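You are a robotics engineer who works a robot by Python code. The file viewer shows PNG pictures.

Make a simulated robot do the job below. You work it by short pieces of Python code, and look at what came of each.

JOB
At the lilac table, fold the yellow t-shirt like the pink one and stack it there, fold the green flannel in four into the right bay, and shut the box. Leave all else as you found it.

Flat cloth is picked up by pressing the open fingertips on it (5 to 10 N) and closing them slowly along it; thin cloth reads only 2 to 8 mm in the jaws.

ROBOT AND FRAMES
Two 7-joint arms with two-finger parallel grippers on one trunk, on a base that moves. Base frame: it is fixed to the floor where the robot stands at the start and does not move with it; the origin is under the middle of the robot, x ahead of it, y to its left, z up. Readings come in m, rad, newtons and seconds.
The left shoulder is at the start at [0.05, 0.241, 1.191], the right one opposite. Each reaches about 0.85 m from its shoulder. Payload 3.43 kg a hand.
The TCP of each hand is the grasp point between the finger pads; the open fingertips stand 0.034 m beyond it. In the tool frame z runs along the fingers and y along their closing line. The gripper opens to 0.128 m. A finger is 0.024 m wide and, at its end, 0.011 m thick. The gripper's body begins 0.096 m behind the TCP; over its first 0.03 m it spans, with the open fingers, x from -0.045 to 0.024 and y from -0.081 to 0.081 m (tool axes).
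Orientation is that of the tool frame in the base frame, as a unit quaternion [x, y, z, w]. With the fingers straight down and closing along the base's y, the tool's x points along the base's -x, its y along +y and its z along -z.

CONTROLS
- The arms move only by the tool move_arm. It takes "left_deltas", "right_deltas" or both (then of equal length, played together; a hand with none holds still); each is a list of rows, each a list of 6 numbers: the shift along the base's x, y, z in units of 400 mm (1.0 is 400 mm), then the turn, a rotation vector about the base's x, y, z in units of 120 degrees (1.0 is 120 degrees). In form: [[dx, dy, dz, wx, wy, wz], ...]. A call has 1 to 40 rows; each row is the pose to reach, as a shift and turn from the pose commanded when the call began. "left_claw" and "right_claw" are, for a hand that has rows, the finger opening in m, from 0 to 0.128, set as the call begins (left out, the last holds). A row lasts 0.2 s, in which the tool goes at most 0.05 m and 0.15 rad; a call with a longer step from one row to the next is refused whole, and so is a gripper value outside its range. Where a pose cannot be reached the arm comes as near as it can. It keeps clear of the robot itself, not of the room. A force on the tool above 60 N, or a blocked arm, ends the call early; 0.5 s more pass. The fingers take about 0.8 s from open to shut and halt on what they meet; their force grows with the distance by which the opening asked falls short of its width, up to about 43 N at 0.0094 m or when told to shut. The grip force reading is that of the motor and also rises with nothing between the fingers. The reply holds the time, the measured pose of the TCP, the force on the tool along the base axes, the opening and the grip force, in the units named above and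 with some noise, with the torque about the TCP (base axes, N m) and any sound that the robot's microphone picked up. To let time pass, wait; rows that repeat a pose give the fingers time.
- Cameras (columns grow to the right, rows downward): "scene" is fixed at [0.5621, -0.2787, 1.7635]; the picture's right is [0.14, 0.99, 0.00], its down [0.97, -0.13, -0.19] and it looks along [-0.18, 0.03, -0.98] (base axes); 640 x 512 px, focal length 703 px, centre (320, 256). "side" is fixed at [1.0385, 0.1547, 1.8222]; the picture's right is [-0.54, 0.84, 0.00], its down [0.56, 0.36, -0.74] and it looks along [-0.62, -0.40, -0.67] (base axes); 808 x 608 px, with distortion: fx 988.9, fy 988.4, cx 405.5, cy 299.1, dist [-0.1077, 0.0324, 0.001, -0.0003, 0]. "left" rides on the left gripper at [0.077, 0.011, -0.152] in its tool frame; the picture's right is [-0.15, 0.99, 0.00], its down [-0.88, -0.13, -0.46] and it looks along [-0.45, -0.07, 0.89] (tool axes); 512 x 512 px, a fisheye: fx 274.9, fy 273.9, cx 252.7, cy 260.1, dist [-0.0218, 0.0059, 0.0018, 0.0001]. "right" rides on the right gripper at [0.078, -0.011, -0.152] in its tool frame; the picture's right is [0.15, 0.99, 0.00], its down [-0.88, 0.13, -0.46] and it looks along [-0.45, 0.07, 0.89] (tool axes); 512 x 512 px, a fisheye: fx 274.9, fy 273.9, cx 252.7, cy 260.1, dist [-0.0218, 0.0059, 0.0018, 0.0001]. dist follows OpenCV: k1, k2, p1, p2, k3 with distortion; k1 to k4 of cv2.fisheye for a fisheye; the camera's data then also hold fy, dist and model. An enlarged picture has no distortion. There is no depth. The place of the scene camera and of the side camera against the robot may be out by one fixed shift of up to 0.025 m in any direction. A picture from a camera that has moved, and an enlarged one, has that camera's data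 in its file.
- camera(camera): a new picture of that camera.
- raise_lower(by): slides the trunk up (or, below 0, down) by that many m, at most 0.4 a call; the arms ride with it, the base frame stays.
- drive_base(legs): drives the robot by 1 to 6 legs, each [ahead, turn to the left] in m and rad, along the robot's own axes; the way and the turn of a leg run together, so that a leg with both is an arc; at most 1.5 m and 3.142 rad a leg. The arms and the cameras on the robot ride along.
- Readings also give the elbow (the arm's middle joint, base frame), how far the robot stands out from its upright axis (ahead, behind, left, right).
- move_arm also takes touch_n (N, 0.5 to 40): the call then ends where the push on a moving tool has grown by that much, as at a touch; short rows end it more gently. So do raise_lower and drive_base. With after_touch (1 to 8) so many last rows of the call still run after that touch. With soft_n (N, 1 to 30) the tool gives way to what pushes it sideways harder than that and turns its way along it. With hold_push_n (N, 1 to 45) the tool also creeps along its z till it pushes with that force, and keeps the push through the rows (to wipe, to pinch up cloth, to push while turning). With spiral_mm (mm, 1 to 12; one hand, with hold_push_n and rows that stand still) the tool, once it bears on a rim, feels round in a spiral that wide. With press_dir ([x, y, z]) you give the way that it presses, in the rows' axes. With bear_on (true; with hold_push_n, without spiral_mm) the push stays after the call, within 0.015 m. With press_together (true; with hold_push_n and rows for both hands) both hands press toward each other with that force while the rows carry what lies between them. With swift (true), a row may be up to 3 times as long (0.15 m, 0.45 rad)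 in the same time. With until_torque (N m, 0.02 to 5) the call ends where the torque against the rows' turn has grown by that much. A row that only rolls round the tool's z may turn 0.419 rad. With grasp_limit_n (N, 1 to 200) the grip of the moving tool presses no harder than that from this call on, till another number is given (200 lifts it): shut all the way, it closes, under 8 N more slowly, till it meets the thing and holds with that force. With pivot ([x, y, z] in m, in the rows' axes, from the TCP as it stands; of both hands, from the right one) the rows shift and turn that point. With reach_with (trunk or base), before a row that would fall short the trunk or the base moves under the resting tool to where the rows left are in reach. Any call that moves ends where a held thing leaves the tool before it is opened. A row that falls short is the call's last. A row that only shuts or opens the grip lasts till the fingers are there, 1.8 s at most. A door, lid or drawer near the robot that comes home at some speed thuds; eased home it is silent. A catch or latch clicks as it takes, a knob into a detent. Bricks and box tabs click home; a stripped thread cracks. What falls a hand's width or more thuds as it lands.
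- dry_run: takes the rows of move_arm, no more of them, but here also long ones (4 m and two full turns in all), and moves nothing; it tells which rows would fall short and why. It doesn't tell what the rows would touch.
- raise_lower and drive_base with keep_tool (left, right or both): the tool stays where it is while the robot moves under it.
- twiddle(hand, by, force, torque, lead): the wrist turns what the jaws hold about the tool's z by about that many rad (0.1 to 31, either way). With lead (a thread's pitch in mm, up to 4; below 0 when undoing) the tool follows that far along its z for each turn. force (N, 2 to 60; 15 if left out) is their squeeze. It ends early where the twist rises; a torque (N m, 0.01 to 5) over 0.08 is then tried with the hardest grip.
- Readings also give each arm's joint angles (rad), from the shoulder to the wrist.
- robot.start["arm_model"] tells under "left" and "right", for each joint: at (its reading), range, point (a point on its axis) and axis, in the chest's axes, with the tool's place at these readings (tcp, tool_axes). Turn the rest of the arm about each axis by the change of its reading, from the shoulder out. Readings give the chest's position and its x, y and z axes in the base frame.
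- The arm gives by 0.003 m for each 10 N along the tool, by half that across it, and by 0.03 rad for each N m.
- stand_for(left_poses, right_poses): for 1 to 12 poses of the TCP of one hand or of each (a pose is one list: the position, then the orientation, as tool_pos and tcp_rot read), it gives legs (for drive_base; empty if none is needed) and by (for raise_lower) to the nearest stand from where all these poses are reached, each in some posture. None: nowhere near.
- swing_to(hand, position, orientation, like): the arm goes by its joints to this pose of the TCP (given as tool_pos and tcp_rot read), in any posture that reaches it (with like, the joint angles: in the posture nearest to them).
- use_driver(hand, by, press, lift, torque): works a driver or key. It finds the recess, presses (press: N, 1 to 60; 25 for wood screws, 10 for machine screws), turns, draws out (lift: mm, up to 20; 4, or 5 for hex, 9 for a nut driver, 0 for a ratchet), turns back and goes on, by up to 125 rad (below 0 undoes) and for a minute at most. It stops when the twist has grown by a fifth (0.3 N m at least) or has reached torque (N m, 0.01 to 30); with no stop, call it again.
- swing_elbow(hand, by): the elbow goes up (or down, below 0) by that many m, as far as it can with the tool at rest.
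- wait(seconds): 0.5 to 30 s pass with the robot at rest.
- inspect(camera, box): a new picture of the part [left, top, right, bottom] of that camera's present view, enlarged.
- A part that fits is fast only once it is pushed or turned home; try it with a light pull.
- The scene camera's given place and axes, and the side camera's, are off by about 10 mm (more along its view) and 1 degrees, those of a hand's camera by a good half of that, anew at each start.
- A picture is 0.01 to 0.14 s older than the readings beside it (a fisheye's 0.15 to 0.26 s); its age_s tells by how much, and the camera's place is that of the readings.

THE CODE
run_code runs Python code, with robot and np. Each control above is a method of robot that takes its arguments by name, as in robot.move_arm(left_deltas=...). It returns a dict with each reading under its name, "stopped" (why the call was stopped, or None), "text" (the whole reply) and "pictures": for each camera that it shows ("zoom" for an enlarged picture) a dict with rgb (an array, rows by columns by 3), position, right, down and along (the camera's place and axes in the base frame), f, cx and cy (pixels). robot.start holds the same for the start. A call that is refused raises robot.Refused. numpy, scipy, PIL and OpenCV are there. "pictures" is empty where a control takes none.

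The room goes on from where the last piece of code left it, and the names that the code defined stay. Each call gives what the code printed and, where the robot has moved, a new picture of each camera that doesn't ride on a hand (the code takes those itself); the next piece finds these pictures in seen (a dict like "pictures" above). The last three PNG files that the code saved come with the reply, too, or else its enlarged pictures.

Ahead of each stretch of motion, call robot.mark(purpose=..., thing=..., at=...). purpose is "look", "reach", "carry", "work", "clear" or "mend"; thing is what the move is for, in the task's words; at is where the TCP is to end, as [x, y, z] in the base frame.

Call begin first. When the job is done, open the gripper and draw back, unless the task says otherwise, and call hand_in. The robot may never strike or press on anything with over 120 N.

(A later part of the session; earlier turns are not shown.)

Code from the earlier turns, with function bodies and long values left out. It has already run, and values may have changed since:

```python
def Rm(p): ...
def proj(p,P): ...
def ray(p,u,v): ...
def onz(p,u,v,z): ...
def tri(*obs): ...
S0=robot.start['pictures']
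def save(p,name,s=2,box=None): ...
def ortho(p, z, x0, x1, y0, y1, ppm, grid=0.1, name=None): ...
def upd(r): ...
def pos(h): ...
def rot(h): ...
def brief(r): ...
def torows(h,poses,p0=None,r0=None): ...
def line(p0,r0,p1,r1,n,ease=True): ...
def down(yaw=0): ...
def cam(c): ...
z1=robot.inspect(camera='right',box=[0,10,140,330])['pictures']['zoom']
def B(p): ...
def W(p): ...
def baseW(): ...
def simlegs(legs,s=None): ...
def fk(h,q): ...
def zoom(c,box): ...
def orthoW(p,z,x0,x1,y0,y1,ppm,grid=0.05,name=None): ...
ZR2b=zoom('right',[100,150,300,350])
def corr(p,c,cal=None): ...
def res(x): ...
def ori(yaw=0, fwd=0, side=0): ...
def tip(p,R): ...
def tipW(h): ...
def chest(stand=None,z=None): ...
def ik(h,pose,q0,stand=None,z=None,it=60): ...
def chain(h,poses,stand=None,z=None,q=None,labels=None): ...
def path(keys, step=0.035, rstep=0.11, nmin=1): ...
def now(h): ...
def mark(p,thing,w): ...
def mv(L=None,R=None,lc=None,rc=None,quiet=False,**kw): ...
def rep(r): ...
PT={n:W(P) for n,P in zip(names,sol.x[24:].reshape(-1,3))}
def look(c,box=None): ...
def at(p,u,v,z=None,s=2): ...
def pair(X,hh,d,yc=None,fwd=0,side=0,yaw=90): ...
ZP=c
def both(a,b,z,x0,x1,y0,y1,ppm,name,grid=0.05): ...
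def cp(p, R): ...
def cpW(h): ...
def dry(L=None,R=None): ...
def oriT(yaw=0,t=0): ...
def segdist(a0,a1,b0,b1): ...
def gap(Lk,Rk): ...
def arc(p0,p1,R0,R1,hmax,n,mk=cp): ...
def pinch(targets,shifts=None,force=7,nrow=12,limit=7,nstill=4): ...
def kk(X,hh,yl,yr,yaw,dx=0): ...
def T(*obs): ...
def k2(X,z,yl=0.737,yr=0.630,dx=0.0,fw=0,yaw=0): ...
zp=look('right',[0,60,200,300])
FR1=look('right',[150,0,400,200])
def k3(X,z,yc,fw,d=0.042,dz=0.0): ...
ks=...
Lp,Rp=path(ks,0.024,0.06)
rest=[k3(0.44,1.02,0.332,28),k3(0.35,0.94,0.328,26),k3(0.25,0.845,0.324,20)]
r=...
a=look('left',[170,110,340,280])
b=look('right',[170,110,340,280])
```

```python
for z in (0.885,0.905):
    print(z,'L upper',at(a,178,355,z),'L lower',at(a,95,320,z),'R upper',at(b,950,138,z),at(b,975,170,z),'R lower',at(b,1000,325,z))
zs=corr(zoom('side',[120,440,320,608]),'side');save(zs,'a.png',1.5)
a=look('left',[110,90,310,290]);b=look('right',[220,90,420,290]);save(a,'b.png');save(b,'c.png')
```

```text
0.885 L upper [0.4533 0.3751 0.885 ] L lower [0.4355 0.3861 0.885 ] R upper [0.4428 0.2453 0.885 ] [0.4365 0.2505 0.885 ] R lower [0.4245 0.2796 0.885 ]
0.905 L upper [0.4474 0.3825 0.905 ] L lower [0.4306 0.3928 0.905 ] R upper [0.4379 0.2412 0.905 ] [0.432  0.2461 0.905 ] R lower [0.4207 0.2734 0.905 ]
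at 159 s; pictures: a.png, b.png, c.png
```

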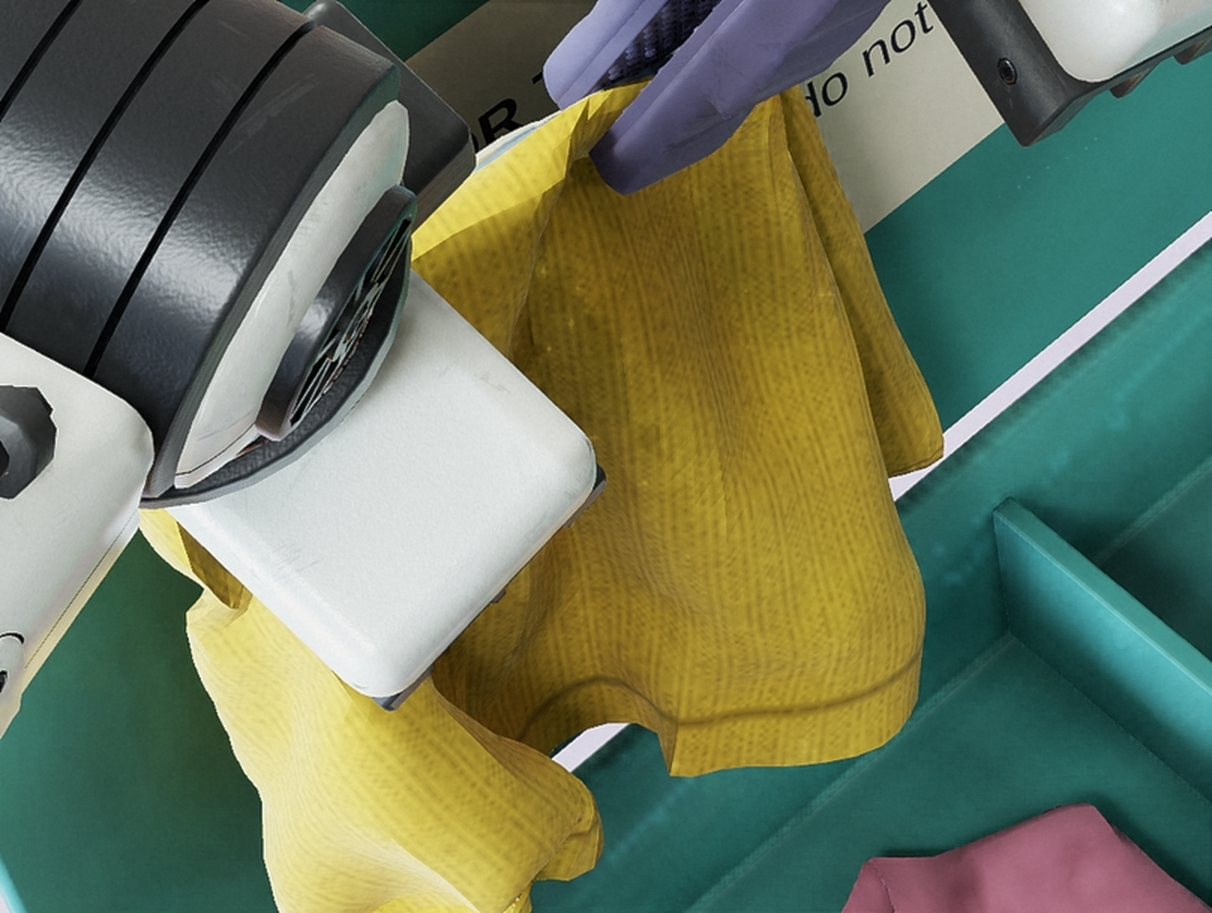

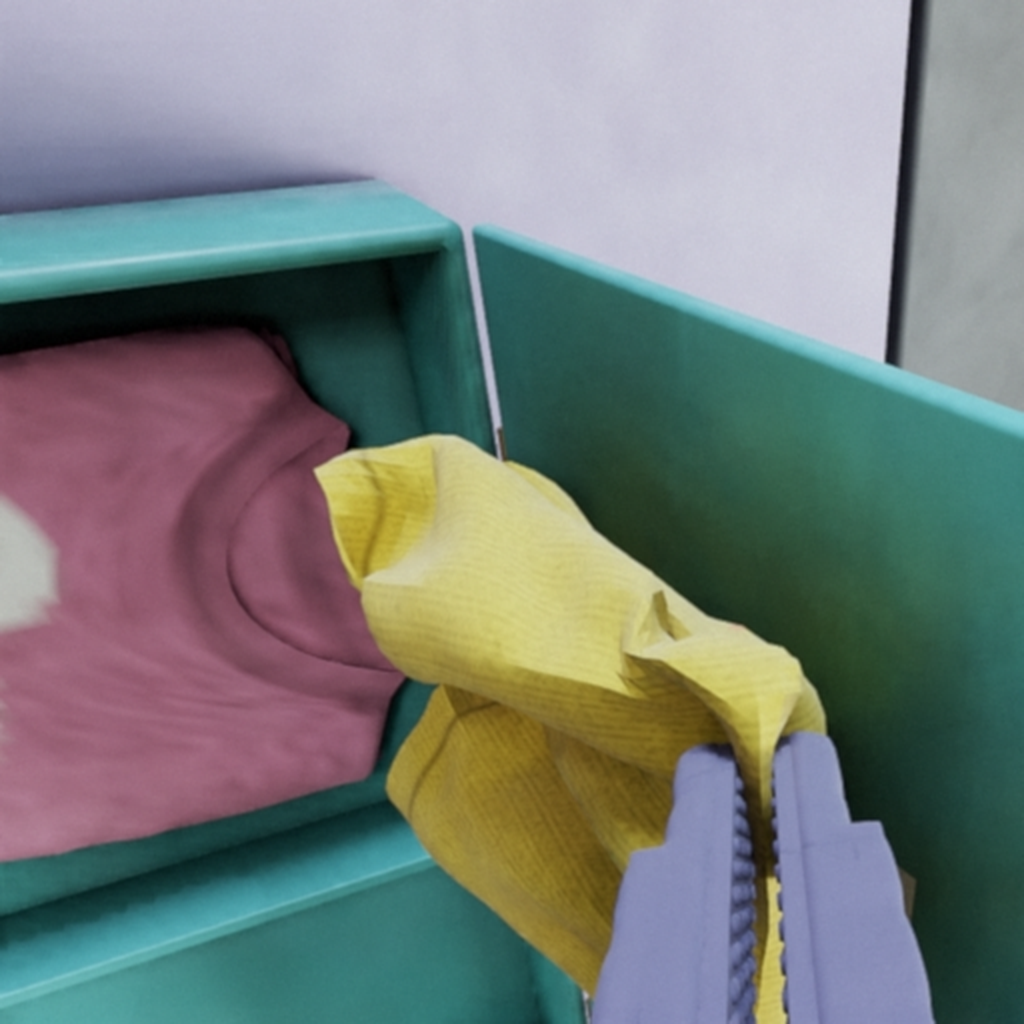

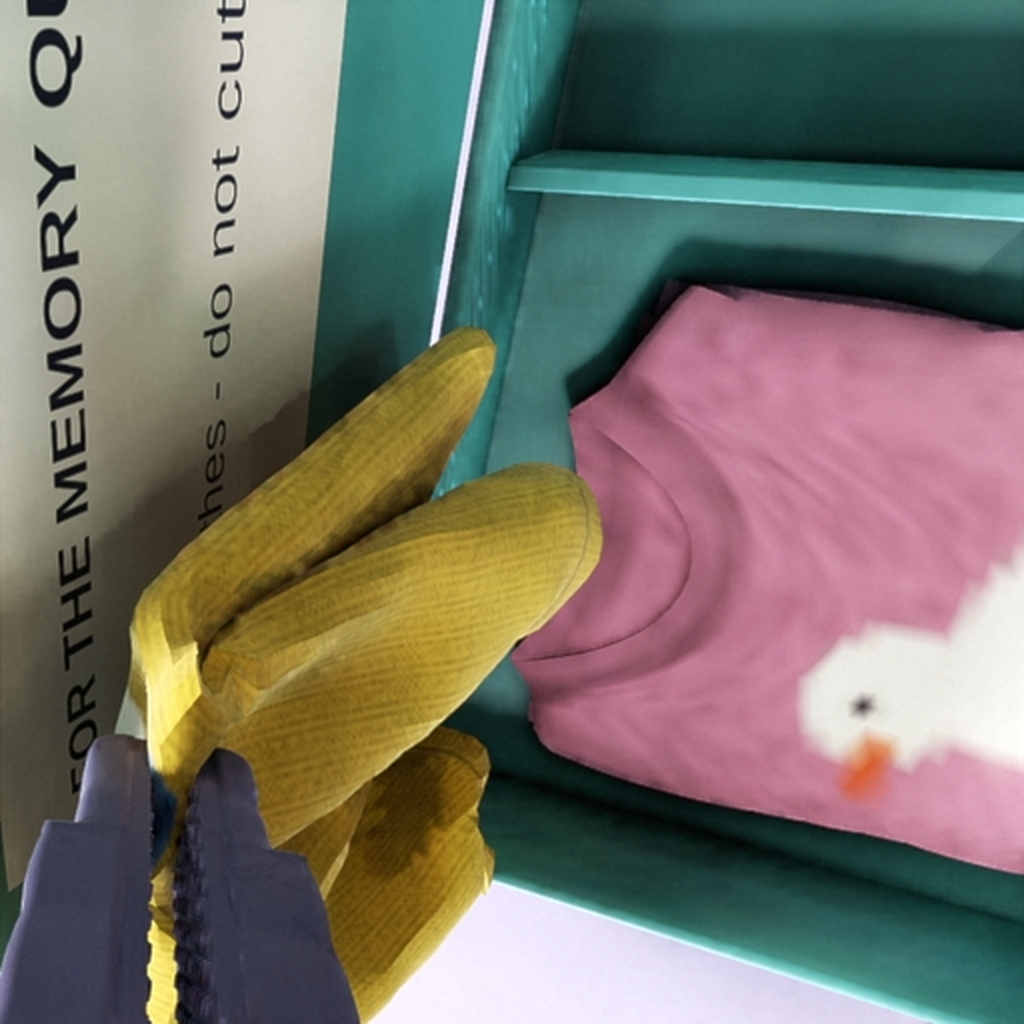

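```python
mark('carry','folded yellow t-shirt',[0.35,0.372,0.96])
ks=[(now('left'),now('right')),k3(0.428,1.067,0.333,28,dz=0.001),k3(0.422,1.055,0.334,28,dz=0.001),k3(0.424,1.035,0.334,28,dz=0.001),k3(0.435,1.015,0.334,28,dz=0.001),k3(0.436,1.0,0.334,28,dz=0.001),k3(0.425,0.985,0.334,28,dz=0.001),k3(0.40,0.965,0.333,28),k3(0.36,0.935,0.331,27)]
Lp,Rp=path(ks,0.016,0.06)
if dry(Lp,Rp): r=mv(Lp,Rp)
a=look('left',[150,110,370,330]);b=look('right',[140,110,360,330]);save(a,'a.png');save(b,'b.png')
save(zoom('scene',[240,380,460,512]),'c.png',1.5)
```

```text
dry: every row is in reach
t 162.6 stopped None base [-0.168  0.406 -2.617] chest z 1.1895
   left tip [0.3593 0.3728 0.9349] F [1.2 0.7 1.4] w 0.0055 g 25.7 q [ 1.59  0.39 -1.66  1.82  1.09 -1.2   0.08]
   right tip [0.3601 0.2894 0.9353] F [ 0.8 -0.8 -0.9] w 0.0062 g 26.6 q [ 1.34  0.75 -1.36  1.95  1.1  -1.24 -0.33]
   * left joints allow a turn about the tool's z of [3.316, -4.014]
   * right joints allow a turn about the tool's z of [4.363, -2.793]
at 163 s; pictures: scene, side, a.png, b.png, c.png
```

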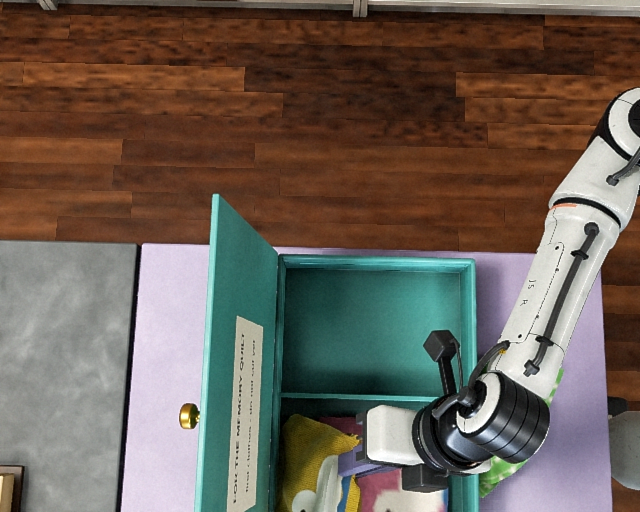

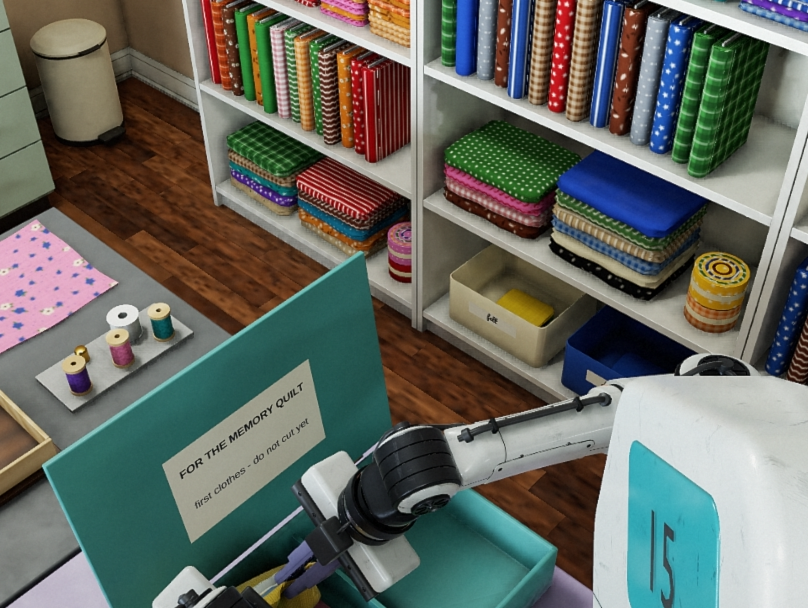

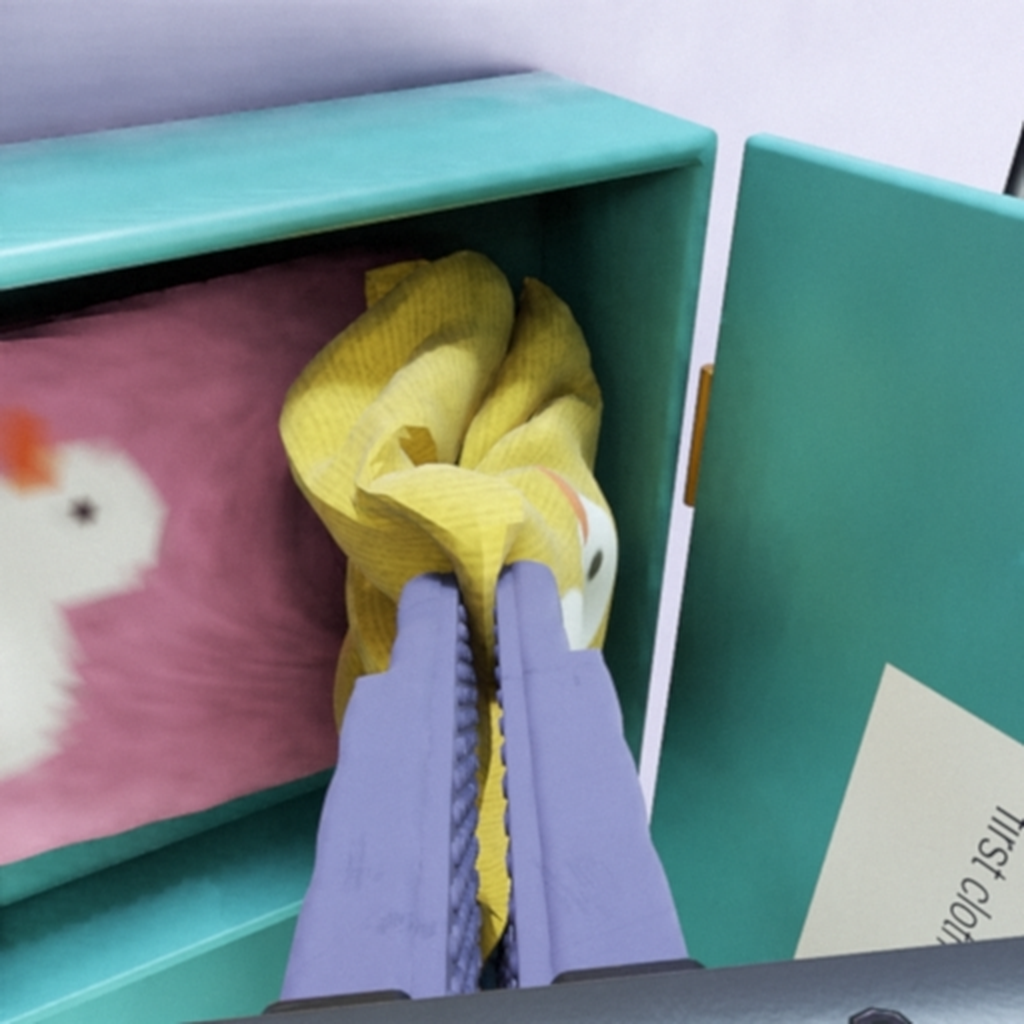

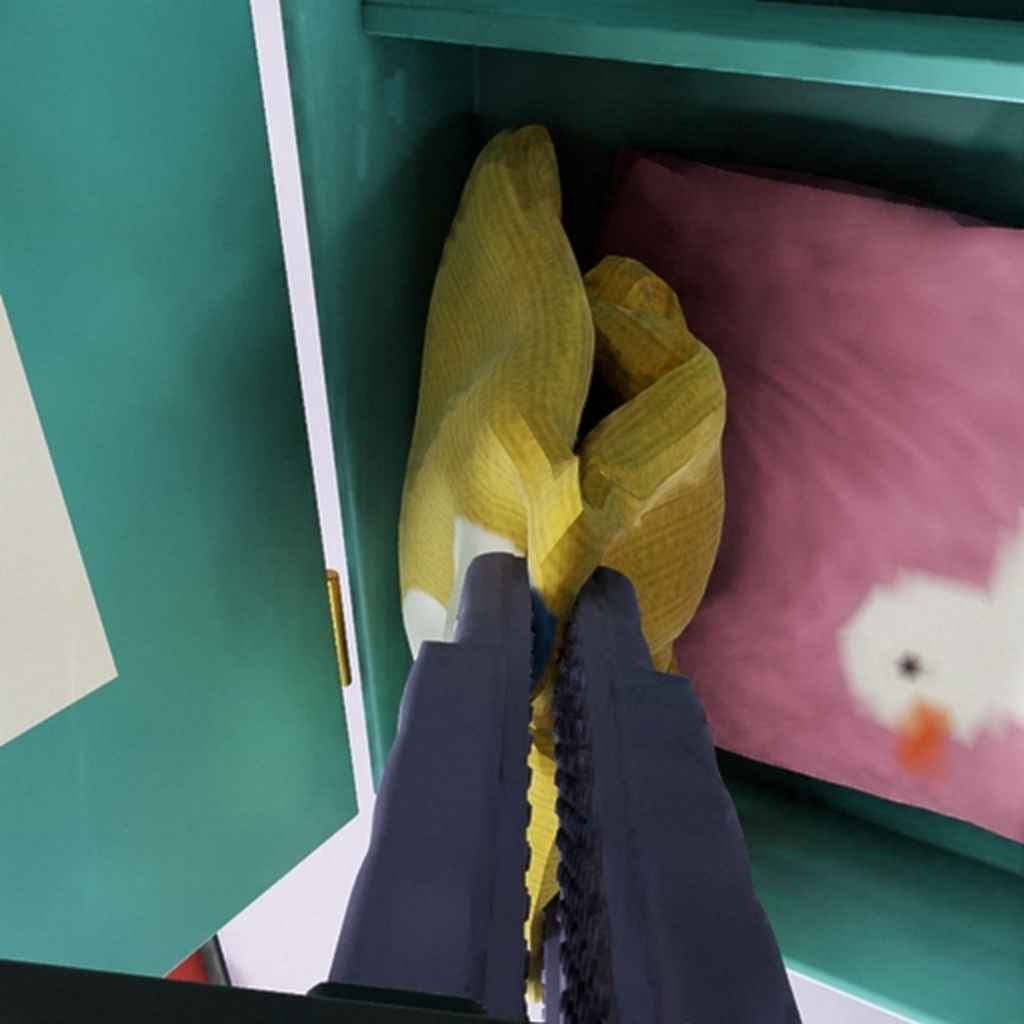

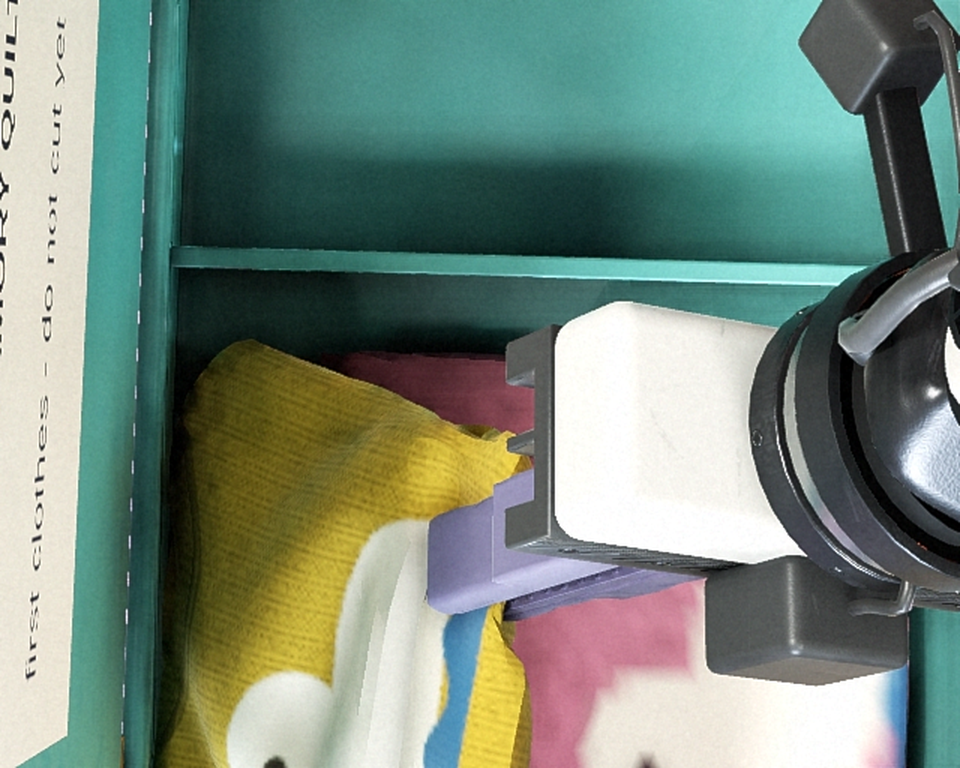

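```python
mark('carry','folded yellow t-shirt',[0.235,0.375,0.885])
ks=[(now('left'),now('right')),k3(0.345,0.928,0.330,27),k3(0.30,0.902,0.328,25),k3(0.265,0.877,0.326,23),k3(0.248,0.862,0.325,21),k3(0.243,0.855,0.325,20)]
Lp,Rp=path(ks,0.014,0.06)
if dry(Lp,Rp): r=mv(Lp,Rp)
a=look('left',[180,110,420,350]);b=look('right',[90,110,330,350]);save(a,'a.png');save(b,'b.png')
save(zoom('scene',[260,380,480,512]),'c.png',1.5)
```

```text
dry: every row is in reach
t 166.4 stopped None base [-0.168  0.406 -2.617] chest z 1.1907
   left tip [0.244  0.367  0.8557] F [1.9 0.3 0.8] w 0.0055 g 25.4 q [ 1.46  0.38 -1.77  2.06  0.94 -1.23  0.34]
   right tip [0.2433 0.2829 0.8547] F [ 0.9 -0.9  0.2] w 0.0062 g 26.5 q [ 1.17  0.89 -1.48  2.25  0.95 -1.21 -0.16]
   * left joints allow a turn about the tool's z of [4.189, -3.665]
   * right joints allow a turn about the tool's z of [4.189, -3.491]
at 166 s; pictures: scene, side, a.png, b.png, c.png
```

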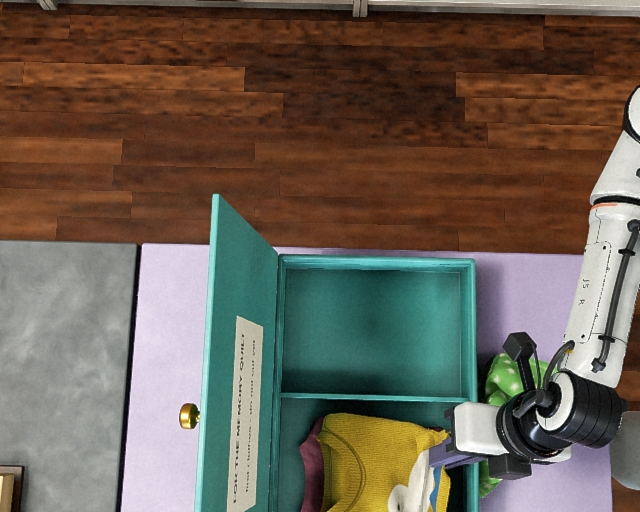

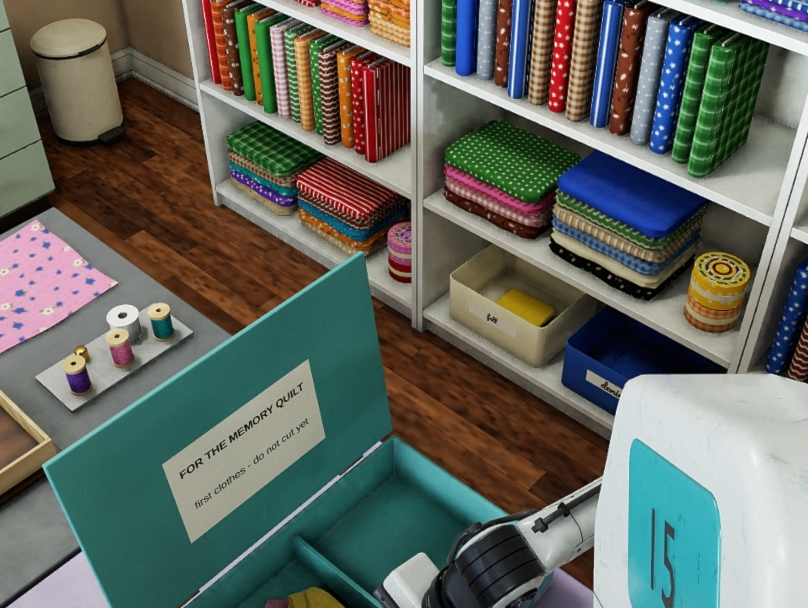

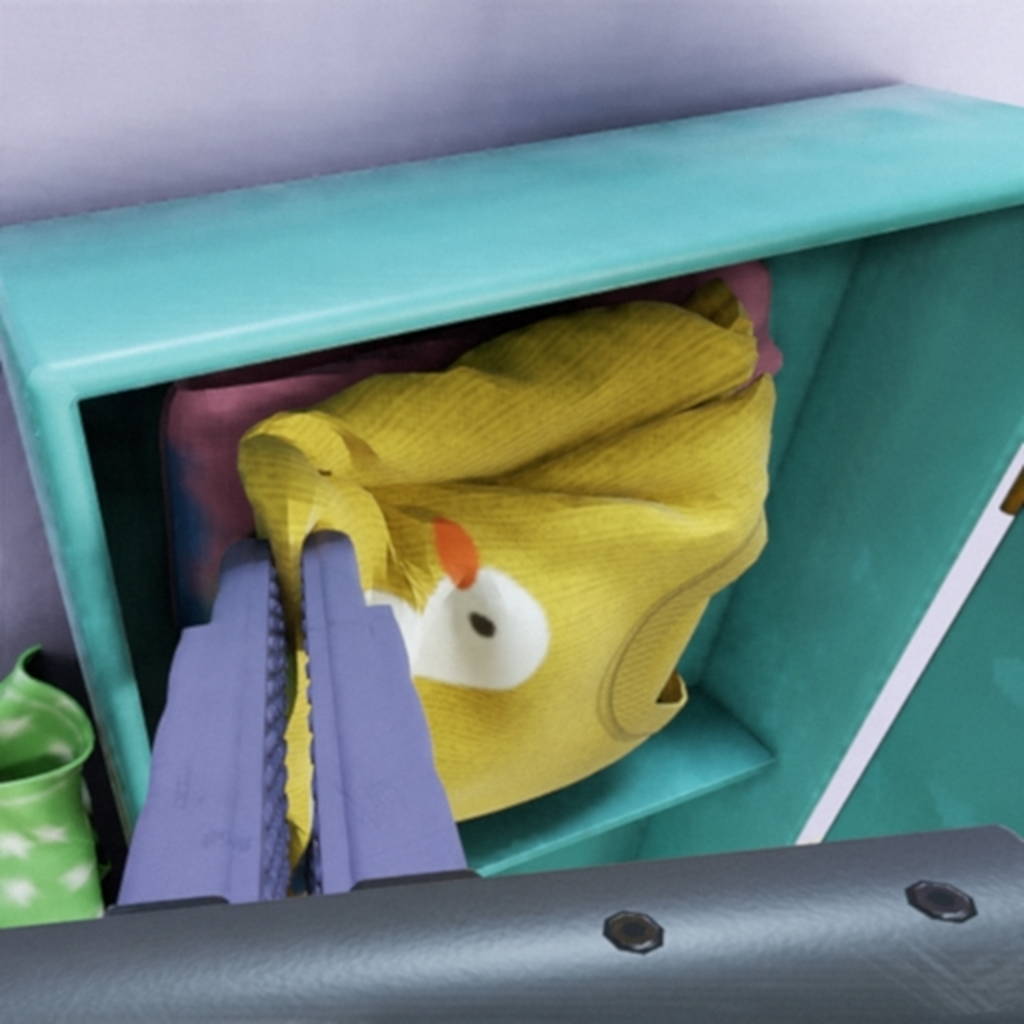

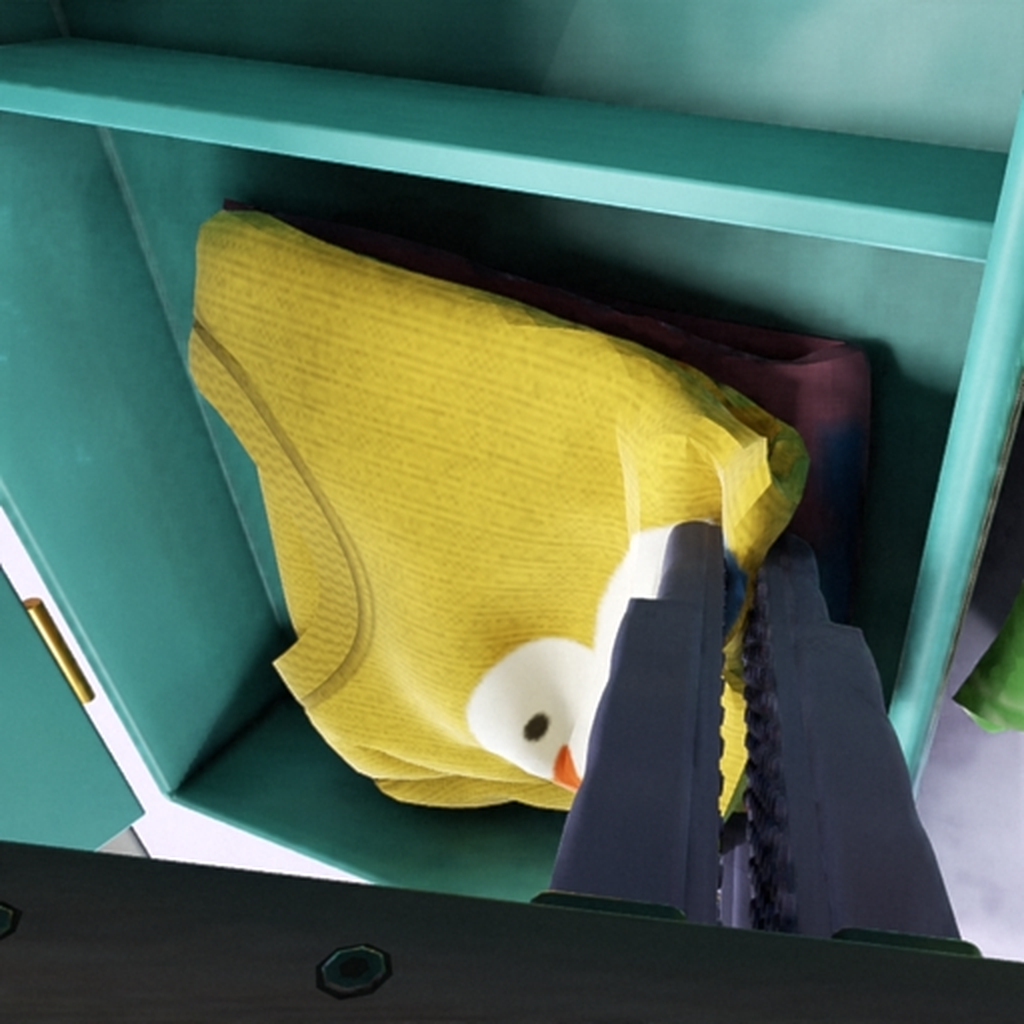

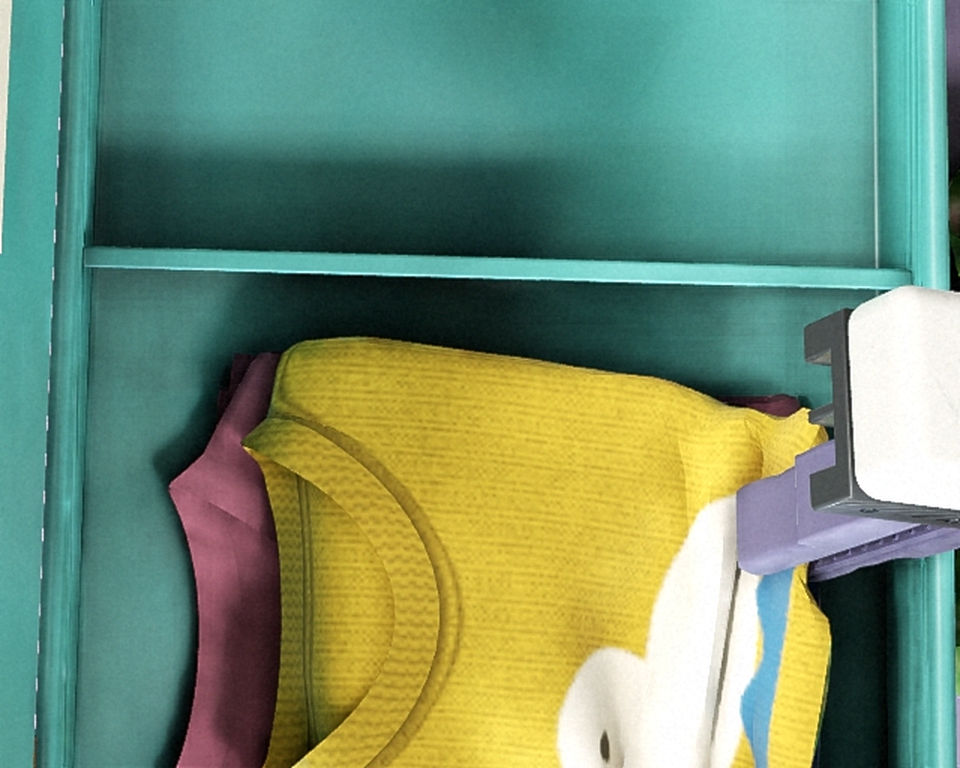

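```python
sc_=corr(zoom('scene',[260,380,480,512]),'scene');print(sc_['rgb'].shape)
def S(u,v): return (sc_,u*2/1.5,v*2/1.5)
print('eye',T((a,483,623),(b,537,727),S(605,745)))
print('collar R tip',T((b,190,360),S(243,447)),T((a,686,703),S(243,447)))
print('collar L tip',T((a,767,540),(b,273,663)))
print('neck low',T((a,600,690),(b,368,600),S(458,600)))
print('beak tip',T((a,440,520),(b,575,790)))
both(a,b,0.845,0.18,0.47,0.19,0.45,2600,'c.png',0.02)
orthoW(sc_,0.845,0.18,0.47,0.19,0.45,2600,0.02,'b.png')
```

```text
(512, 640, 3)
eye (array([0.2936, 0.3425, 0.861 ]), [0.0004, 0.0006, 0.0007])
collar R tip (array([0.399 , 0.2675, 0.8431]), [0.003, 0.003]) (array([0.3977, 0.2624, 0.846 ]), [0.0034, 0.0034])
collar L tip (array([0.3776, 0.3475, 0.8659]), [0.0003, 0.0003])
neck low (array([0.335 , 0.3067, 0.8662]), [0.0015, 0.0034, 0.0037])
beak tip (array([0.2851, 0.3716, 0.854 ]), [0.0028, 0.0028])
at 166 s; pictures: c.png, b.png
```

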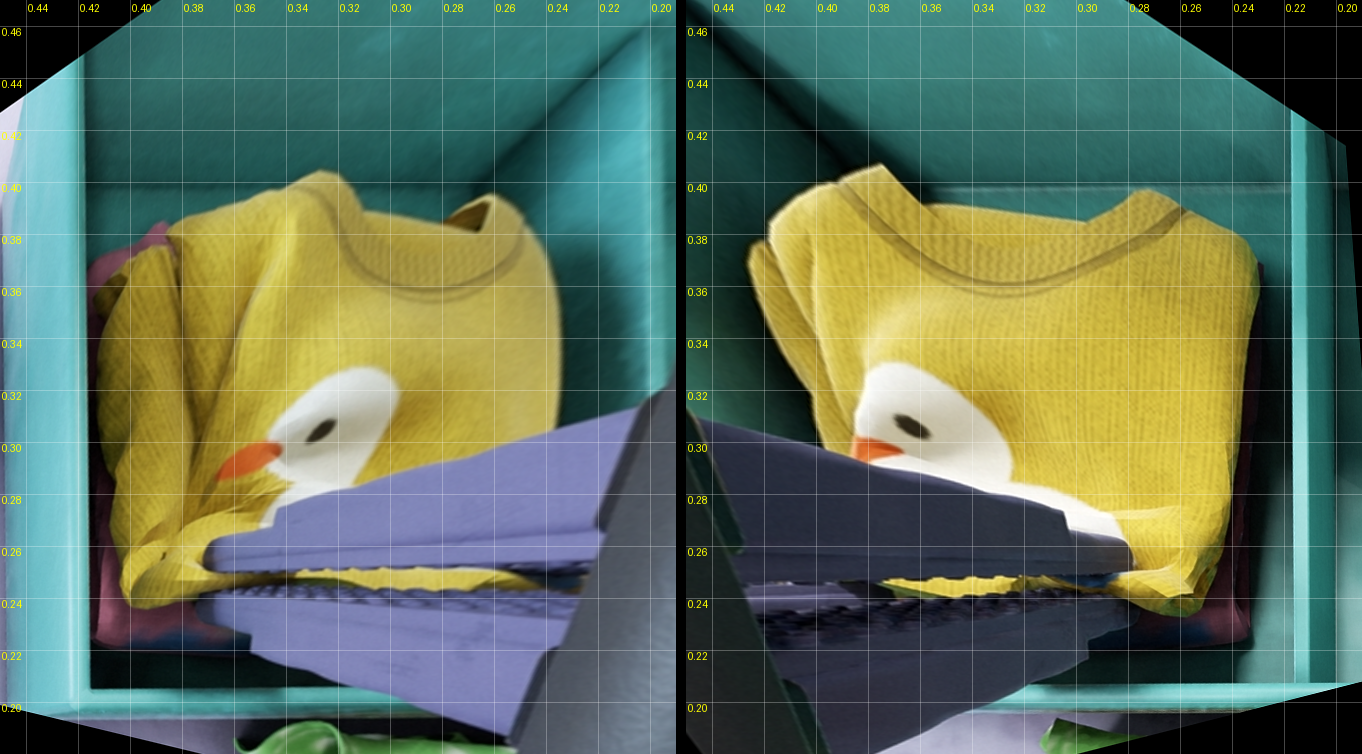

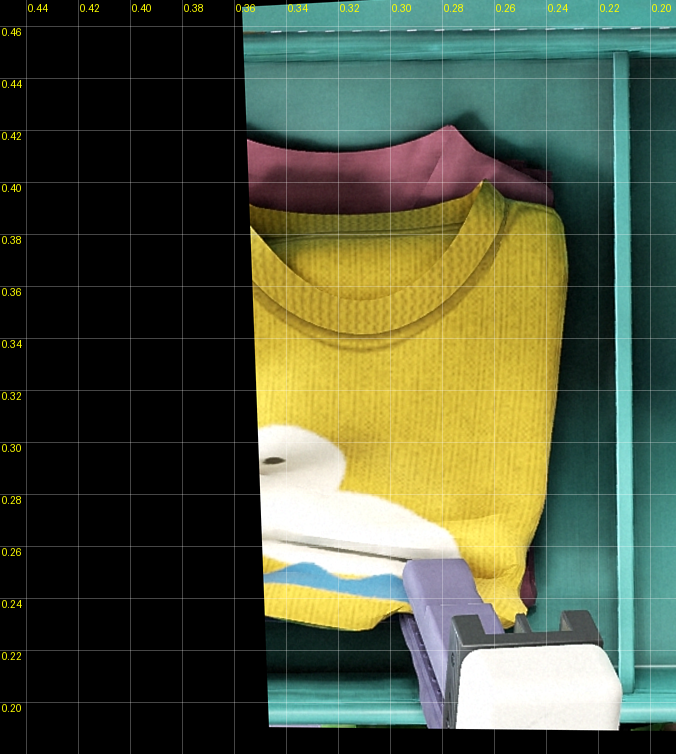

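```python
ks=[(now('left'),now('right')),k3(0.241,0.850,0.326,20),k3(0.240,0.846,0.327,20)]
Lp,Rp=path(ks,0.014,0.06);r=mv(Lp,Rp,quiet=True)
mark('work','yellow t-shirt: smooth it out',[0.37,0.345,0.885])
o=ori(-90,20,-16);o2=ori(-90,12,-18)
Lp=path([(now('left'),),(tip([0.240,0.369,0.847],o),),(tip([0.239,0.369,0.850],o),),(tip([0.233,0.374,0.868],o),),(tip([0.232,0.376,0.892],o),),(tip([0.28,0.365,0.905],ori(-90,16,-17)),),(tip([0.335,0.338,0.895],o2),)],0.025)[0]
if dry(Lp): r=mv(Lp,lc=0.024)
a=look('left',[120,110,380,370]);save(a,'a.png');b=look('right',[90,110,330,350]);save(b,'b.png')
```

```text
dry: every row is in reach
t 170.5 stopped None base [-0.168  0.406 -2.617] chest z 1.1895
   left tip [0.3354 0.3383 0.8934] F [1.  1.  2.6] w 0.0238 g 0.1 q [ 1.51  0.3  -1.63  1.6   1.36 -1.15 -0.15]
   right tip [0.2395 0.2849 0.846 ] F [ 0.7 -0.8  1.4] w 0.0062 g 26.2 q [ 1.15  0.88 -1.49  2.25  0.92 -1.21 -0.15]
   * left joints allow a turn about the tool's z of [2.793, -3.84]
at 170 s; pictures: scene, side, a.png, b.png
```

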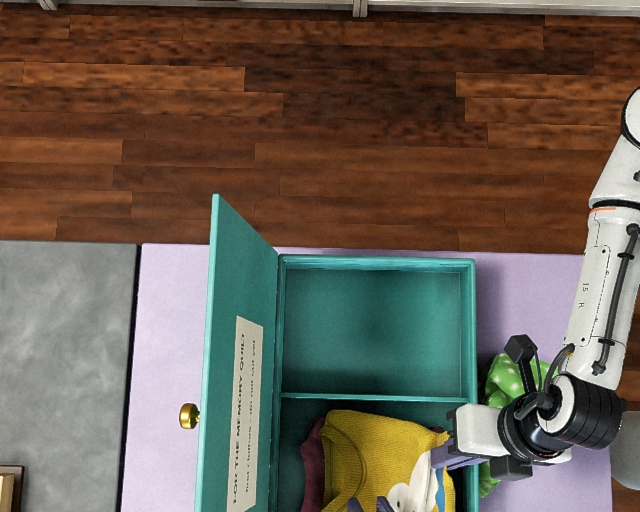

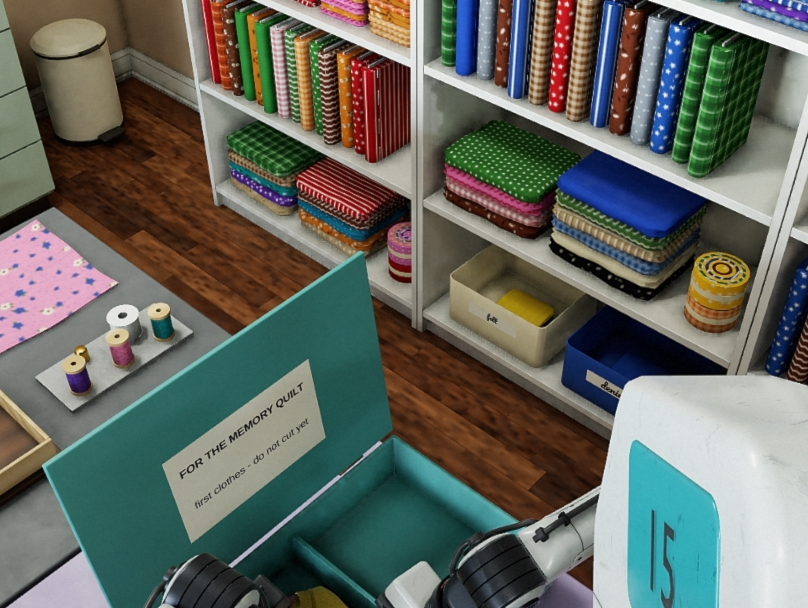

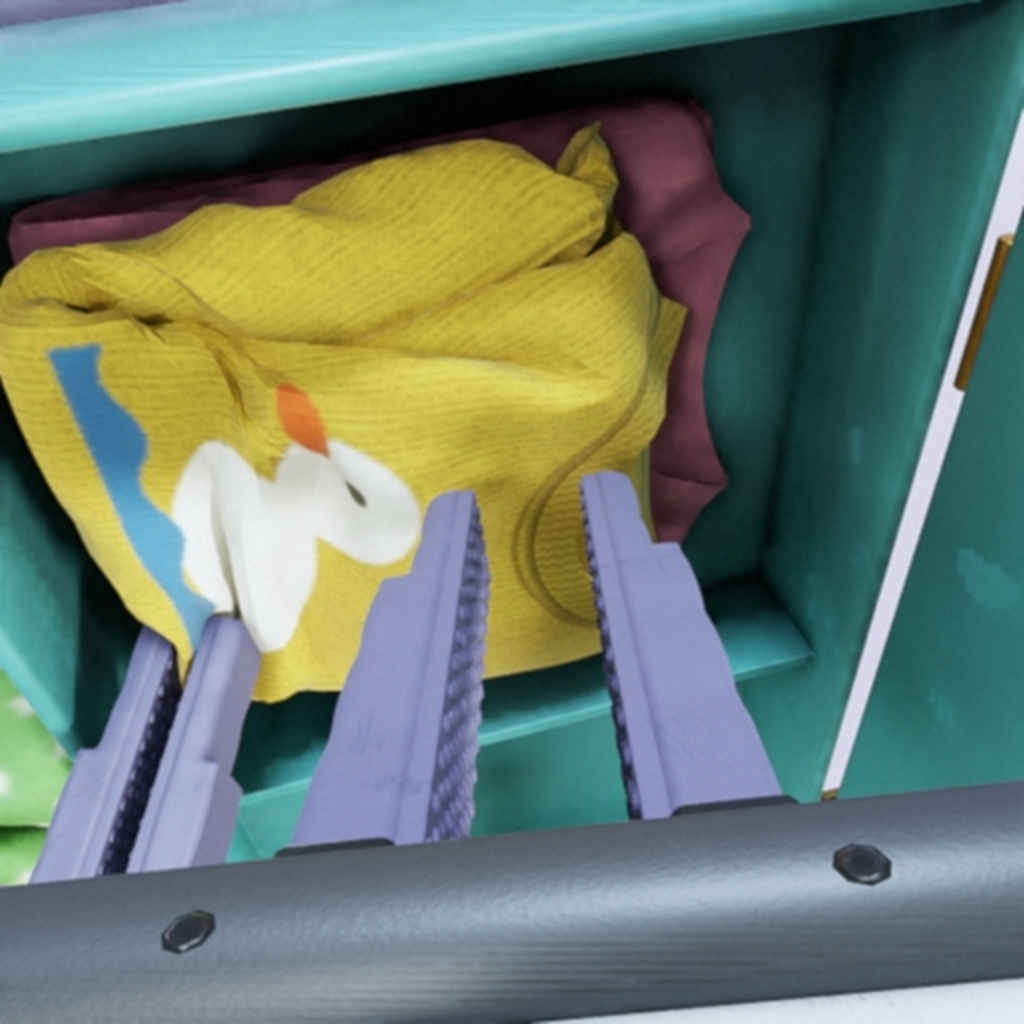

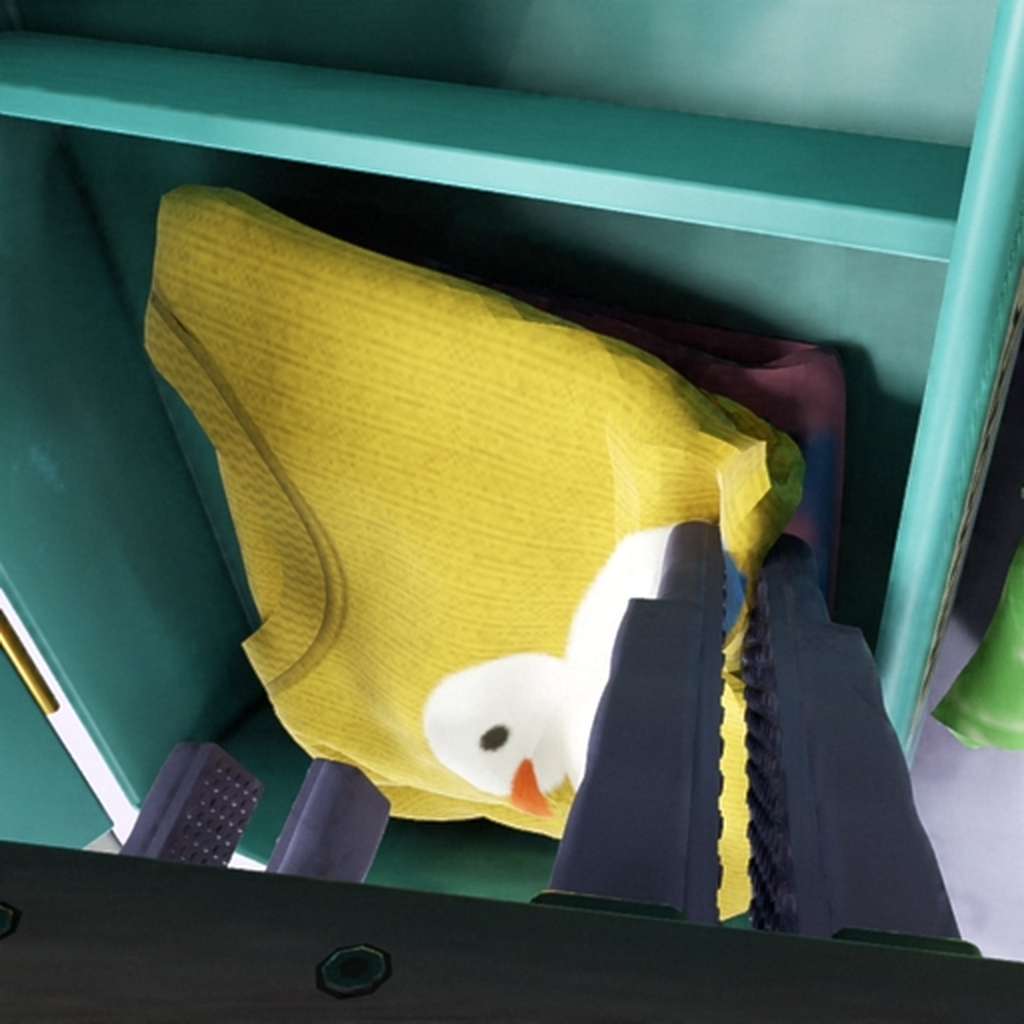

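```python
o2=ori(-90,8,-16)
Lp=path([(now('left'),),(tip([0.338,0.340,0.865],o2),),(tip([0.342,0.342,0.848],o2),),(tip([0.350,0.346,0.842],o2),),(tip([0.372,0.354,0.842],o2),)],0.008)[0]
if dry(Lp): r=mv(Lp)
a=look('left',[110,110,370,370]);save(a,'a.png');b=look('right',[90,110,330,350]);save(b,'b.png');save(zoom('scene',[260,380,480,512]),'c.png',1.5)
```

```text
dry: every row is in reach
t 173.2 stopped None base [-0.168  0.406 -2.617] chest z 1.1895
   left tip [0.3715 0.354  0.8427] F [-2.3 -1.1  3.9] w 0.0238 g 0.4 q [ 1.41  0.24 -1.63  1.34  1.43 -1.13 -0.4 ]
   right tip [0.2396 0.285  0.846 ] F [1.8 0.2 1.4] w 0.0062 g 26.4 q [ 1.15  0.88 -1.49  2.25  0.92 -1.21 -0.15]
   * left joints allow a turn about the tool's z of [2.618, -3.491]
at 176 s; pictures: scene, side, a.png, b.png, c.png
```

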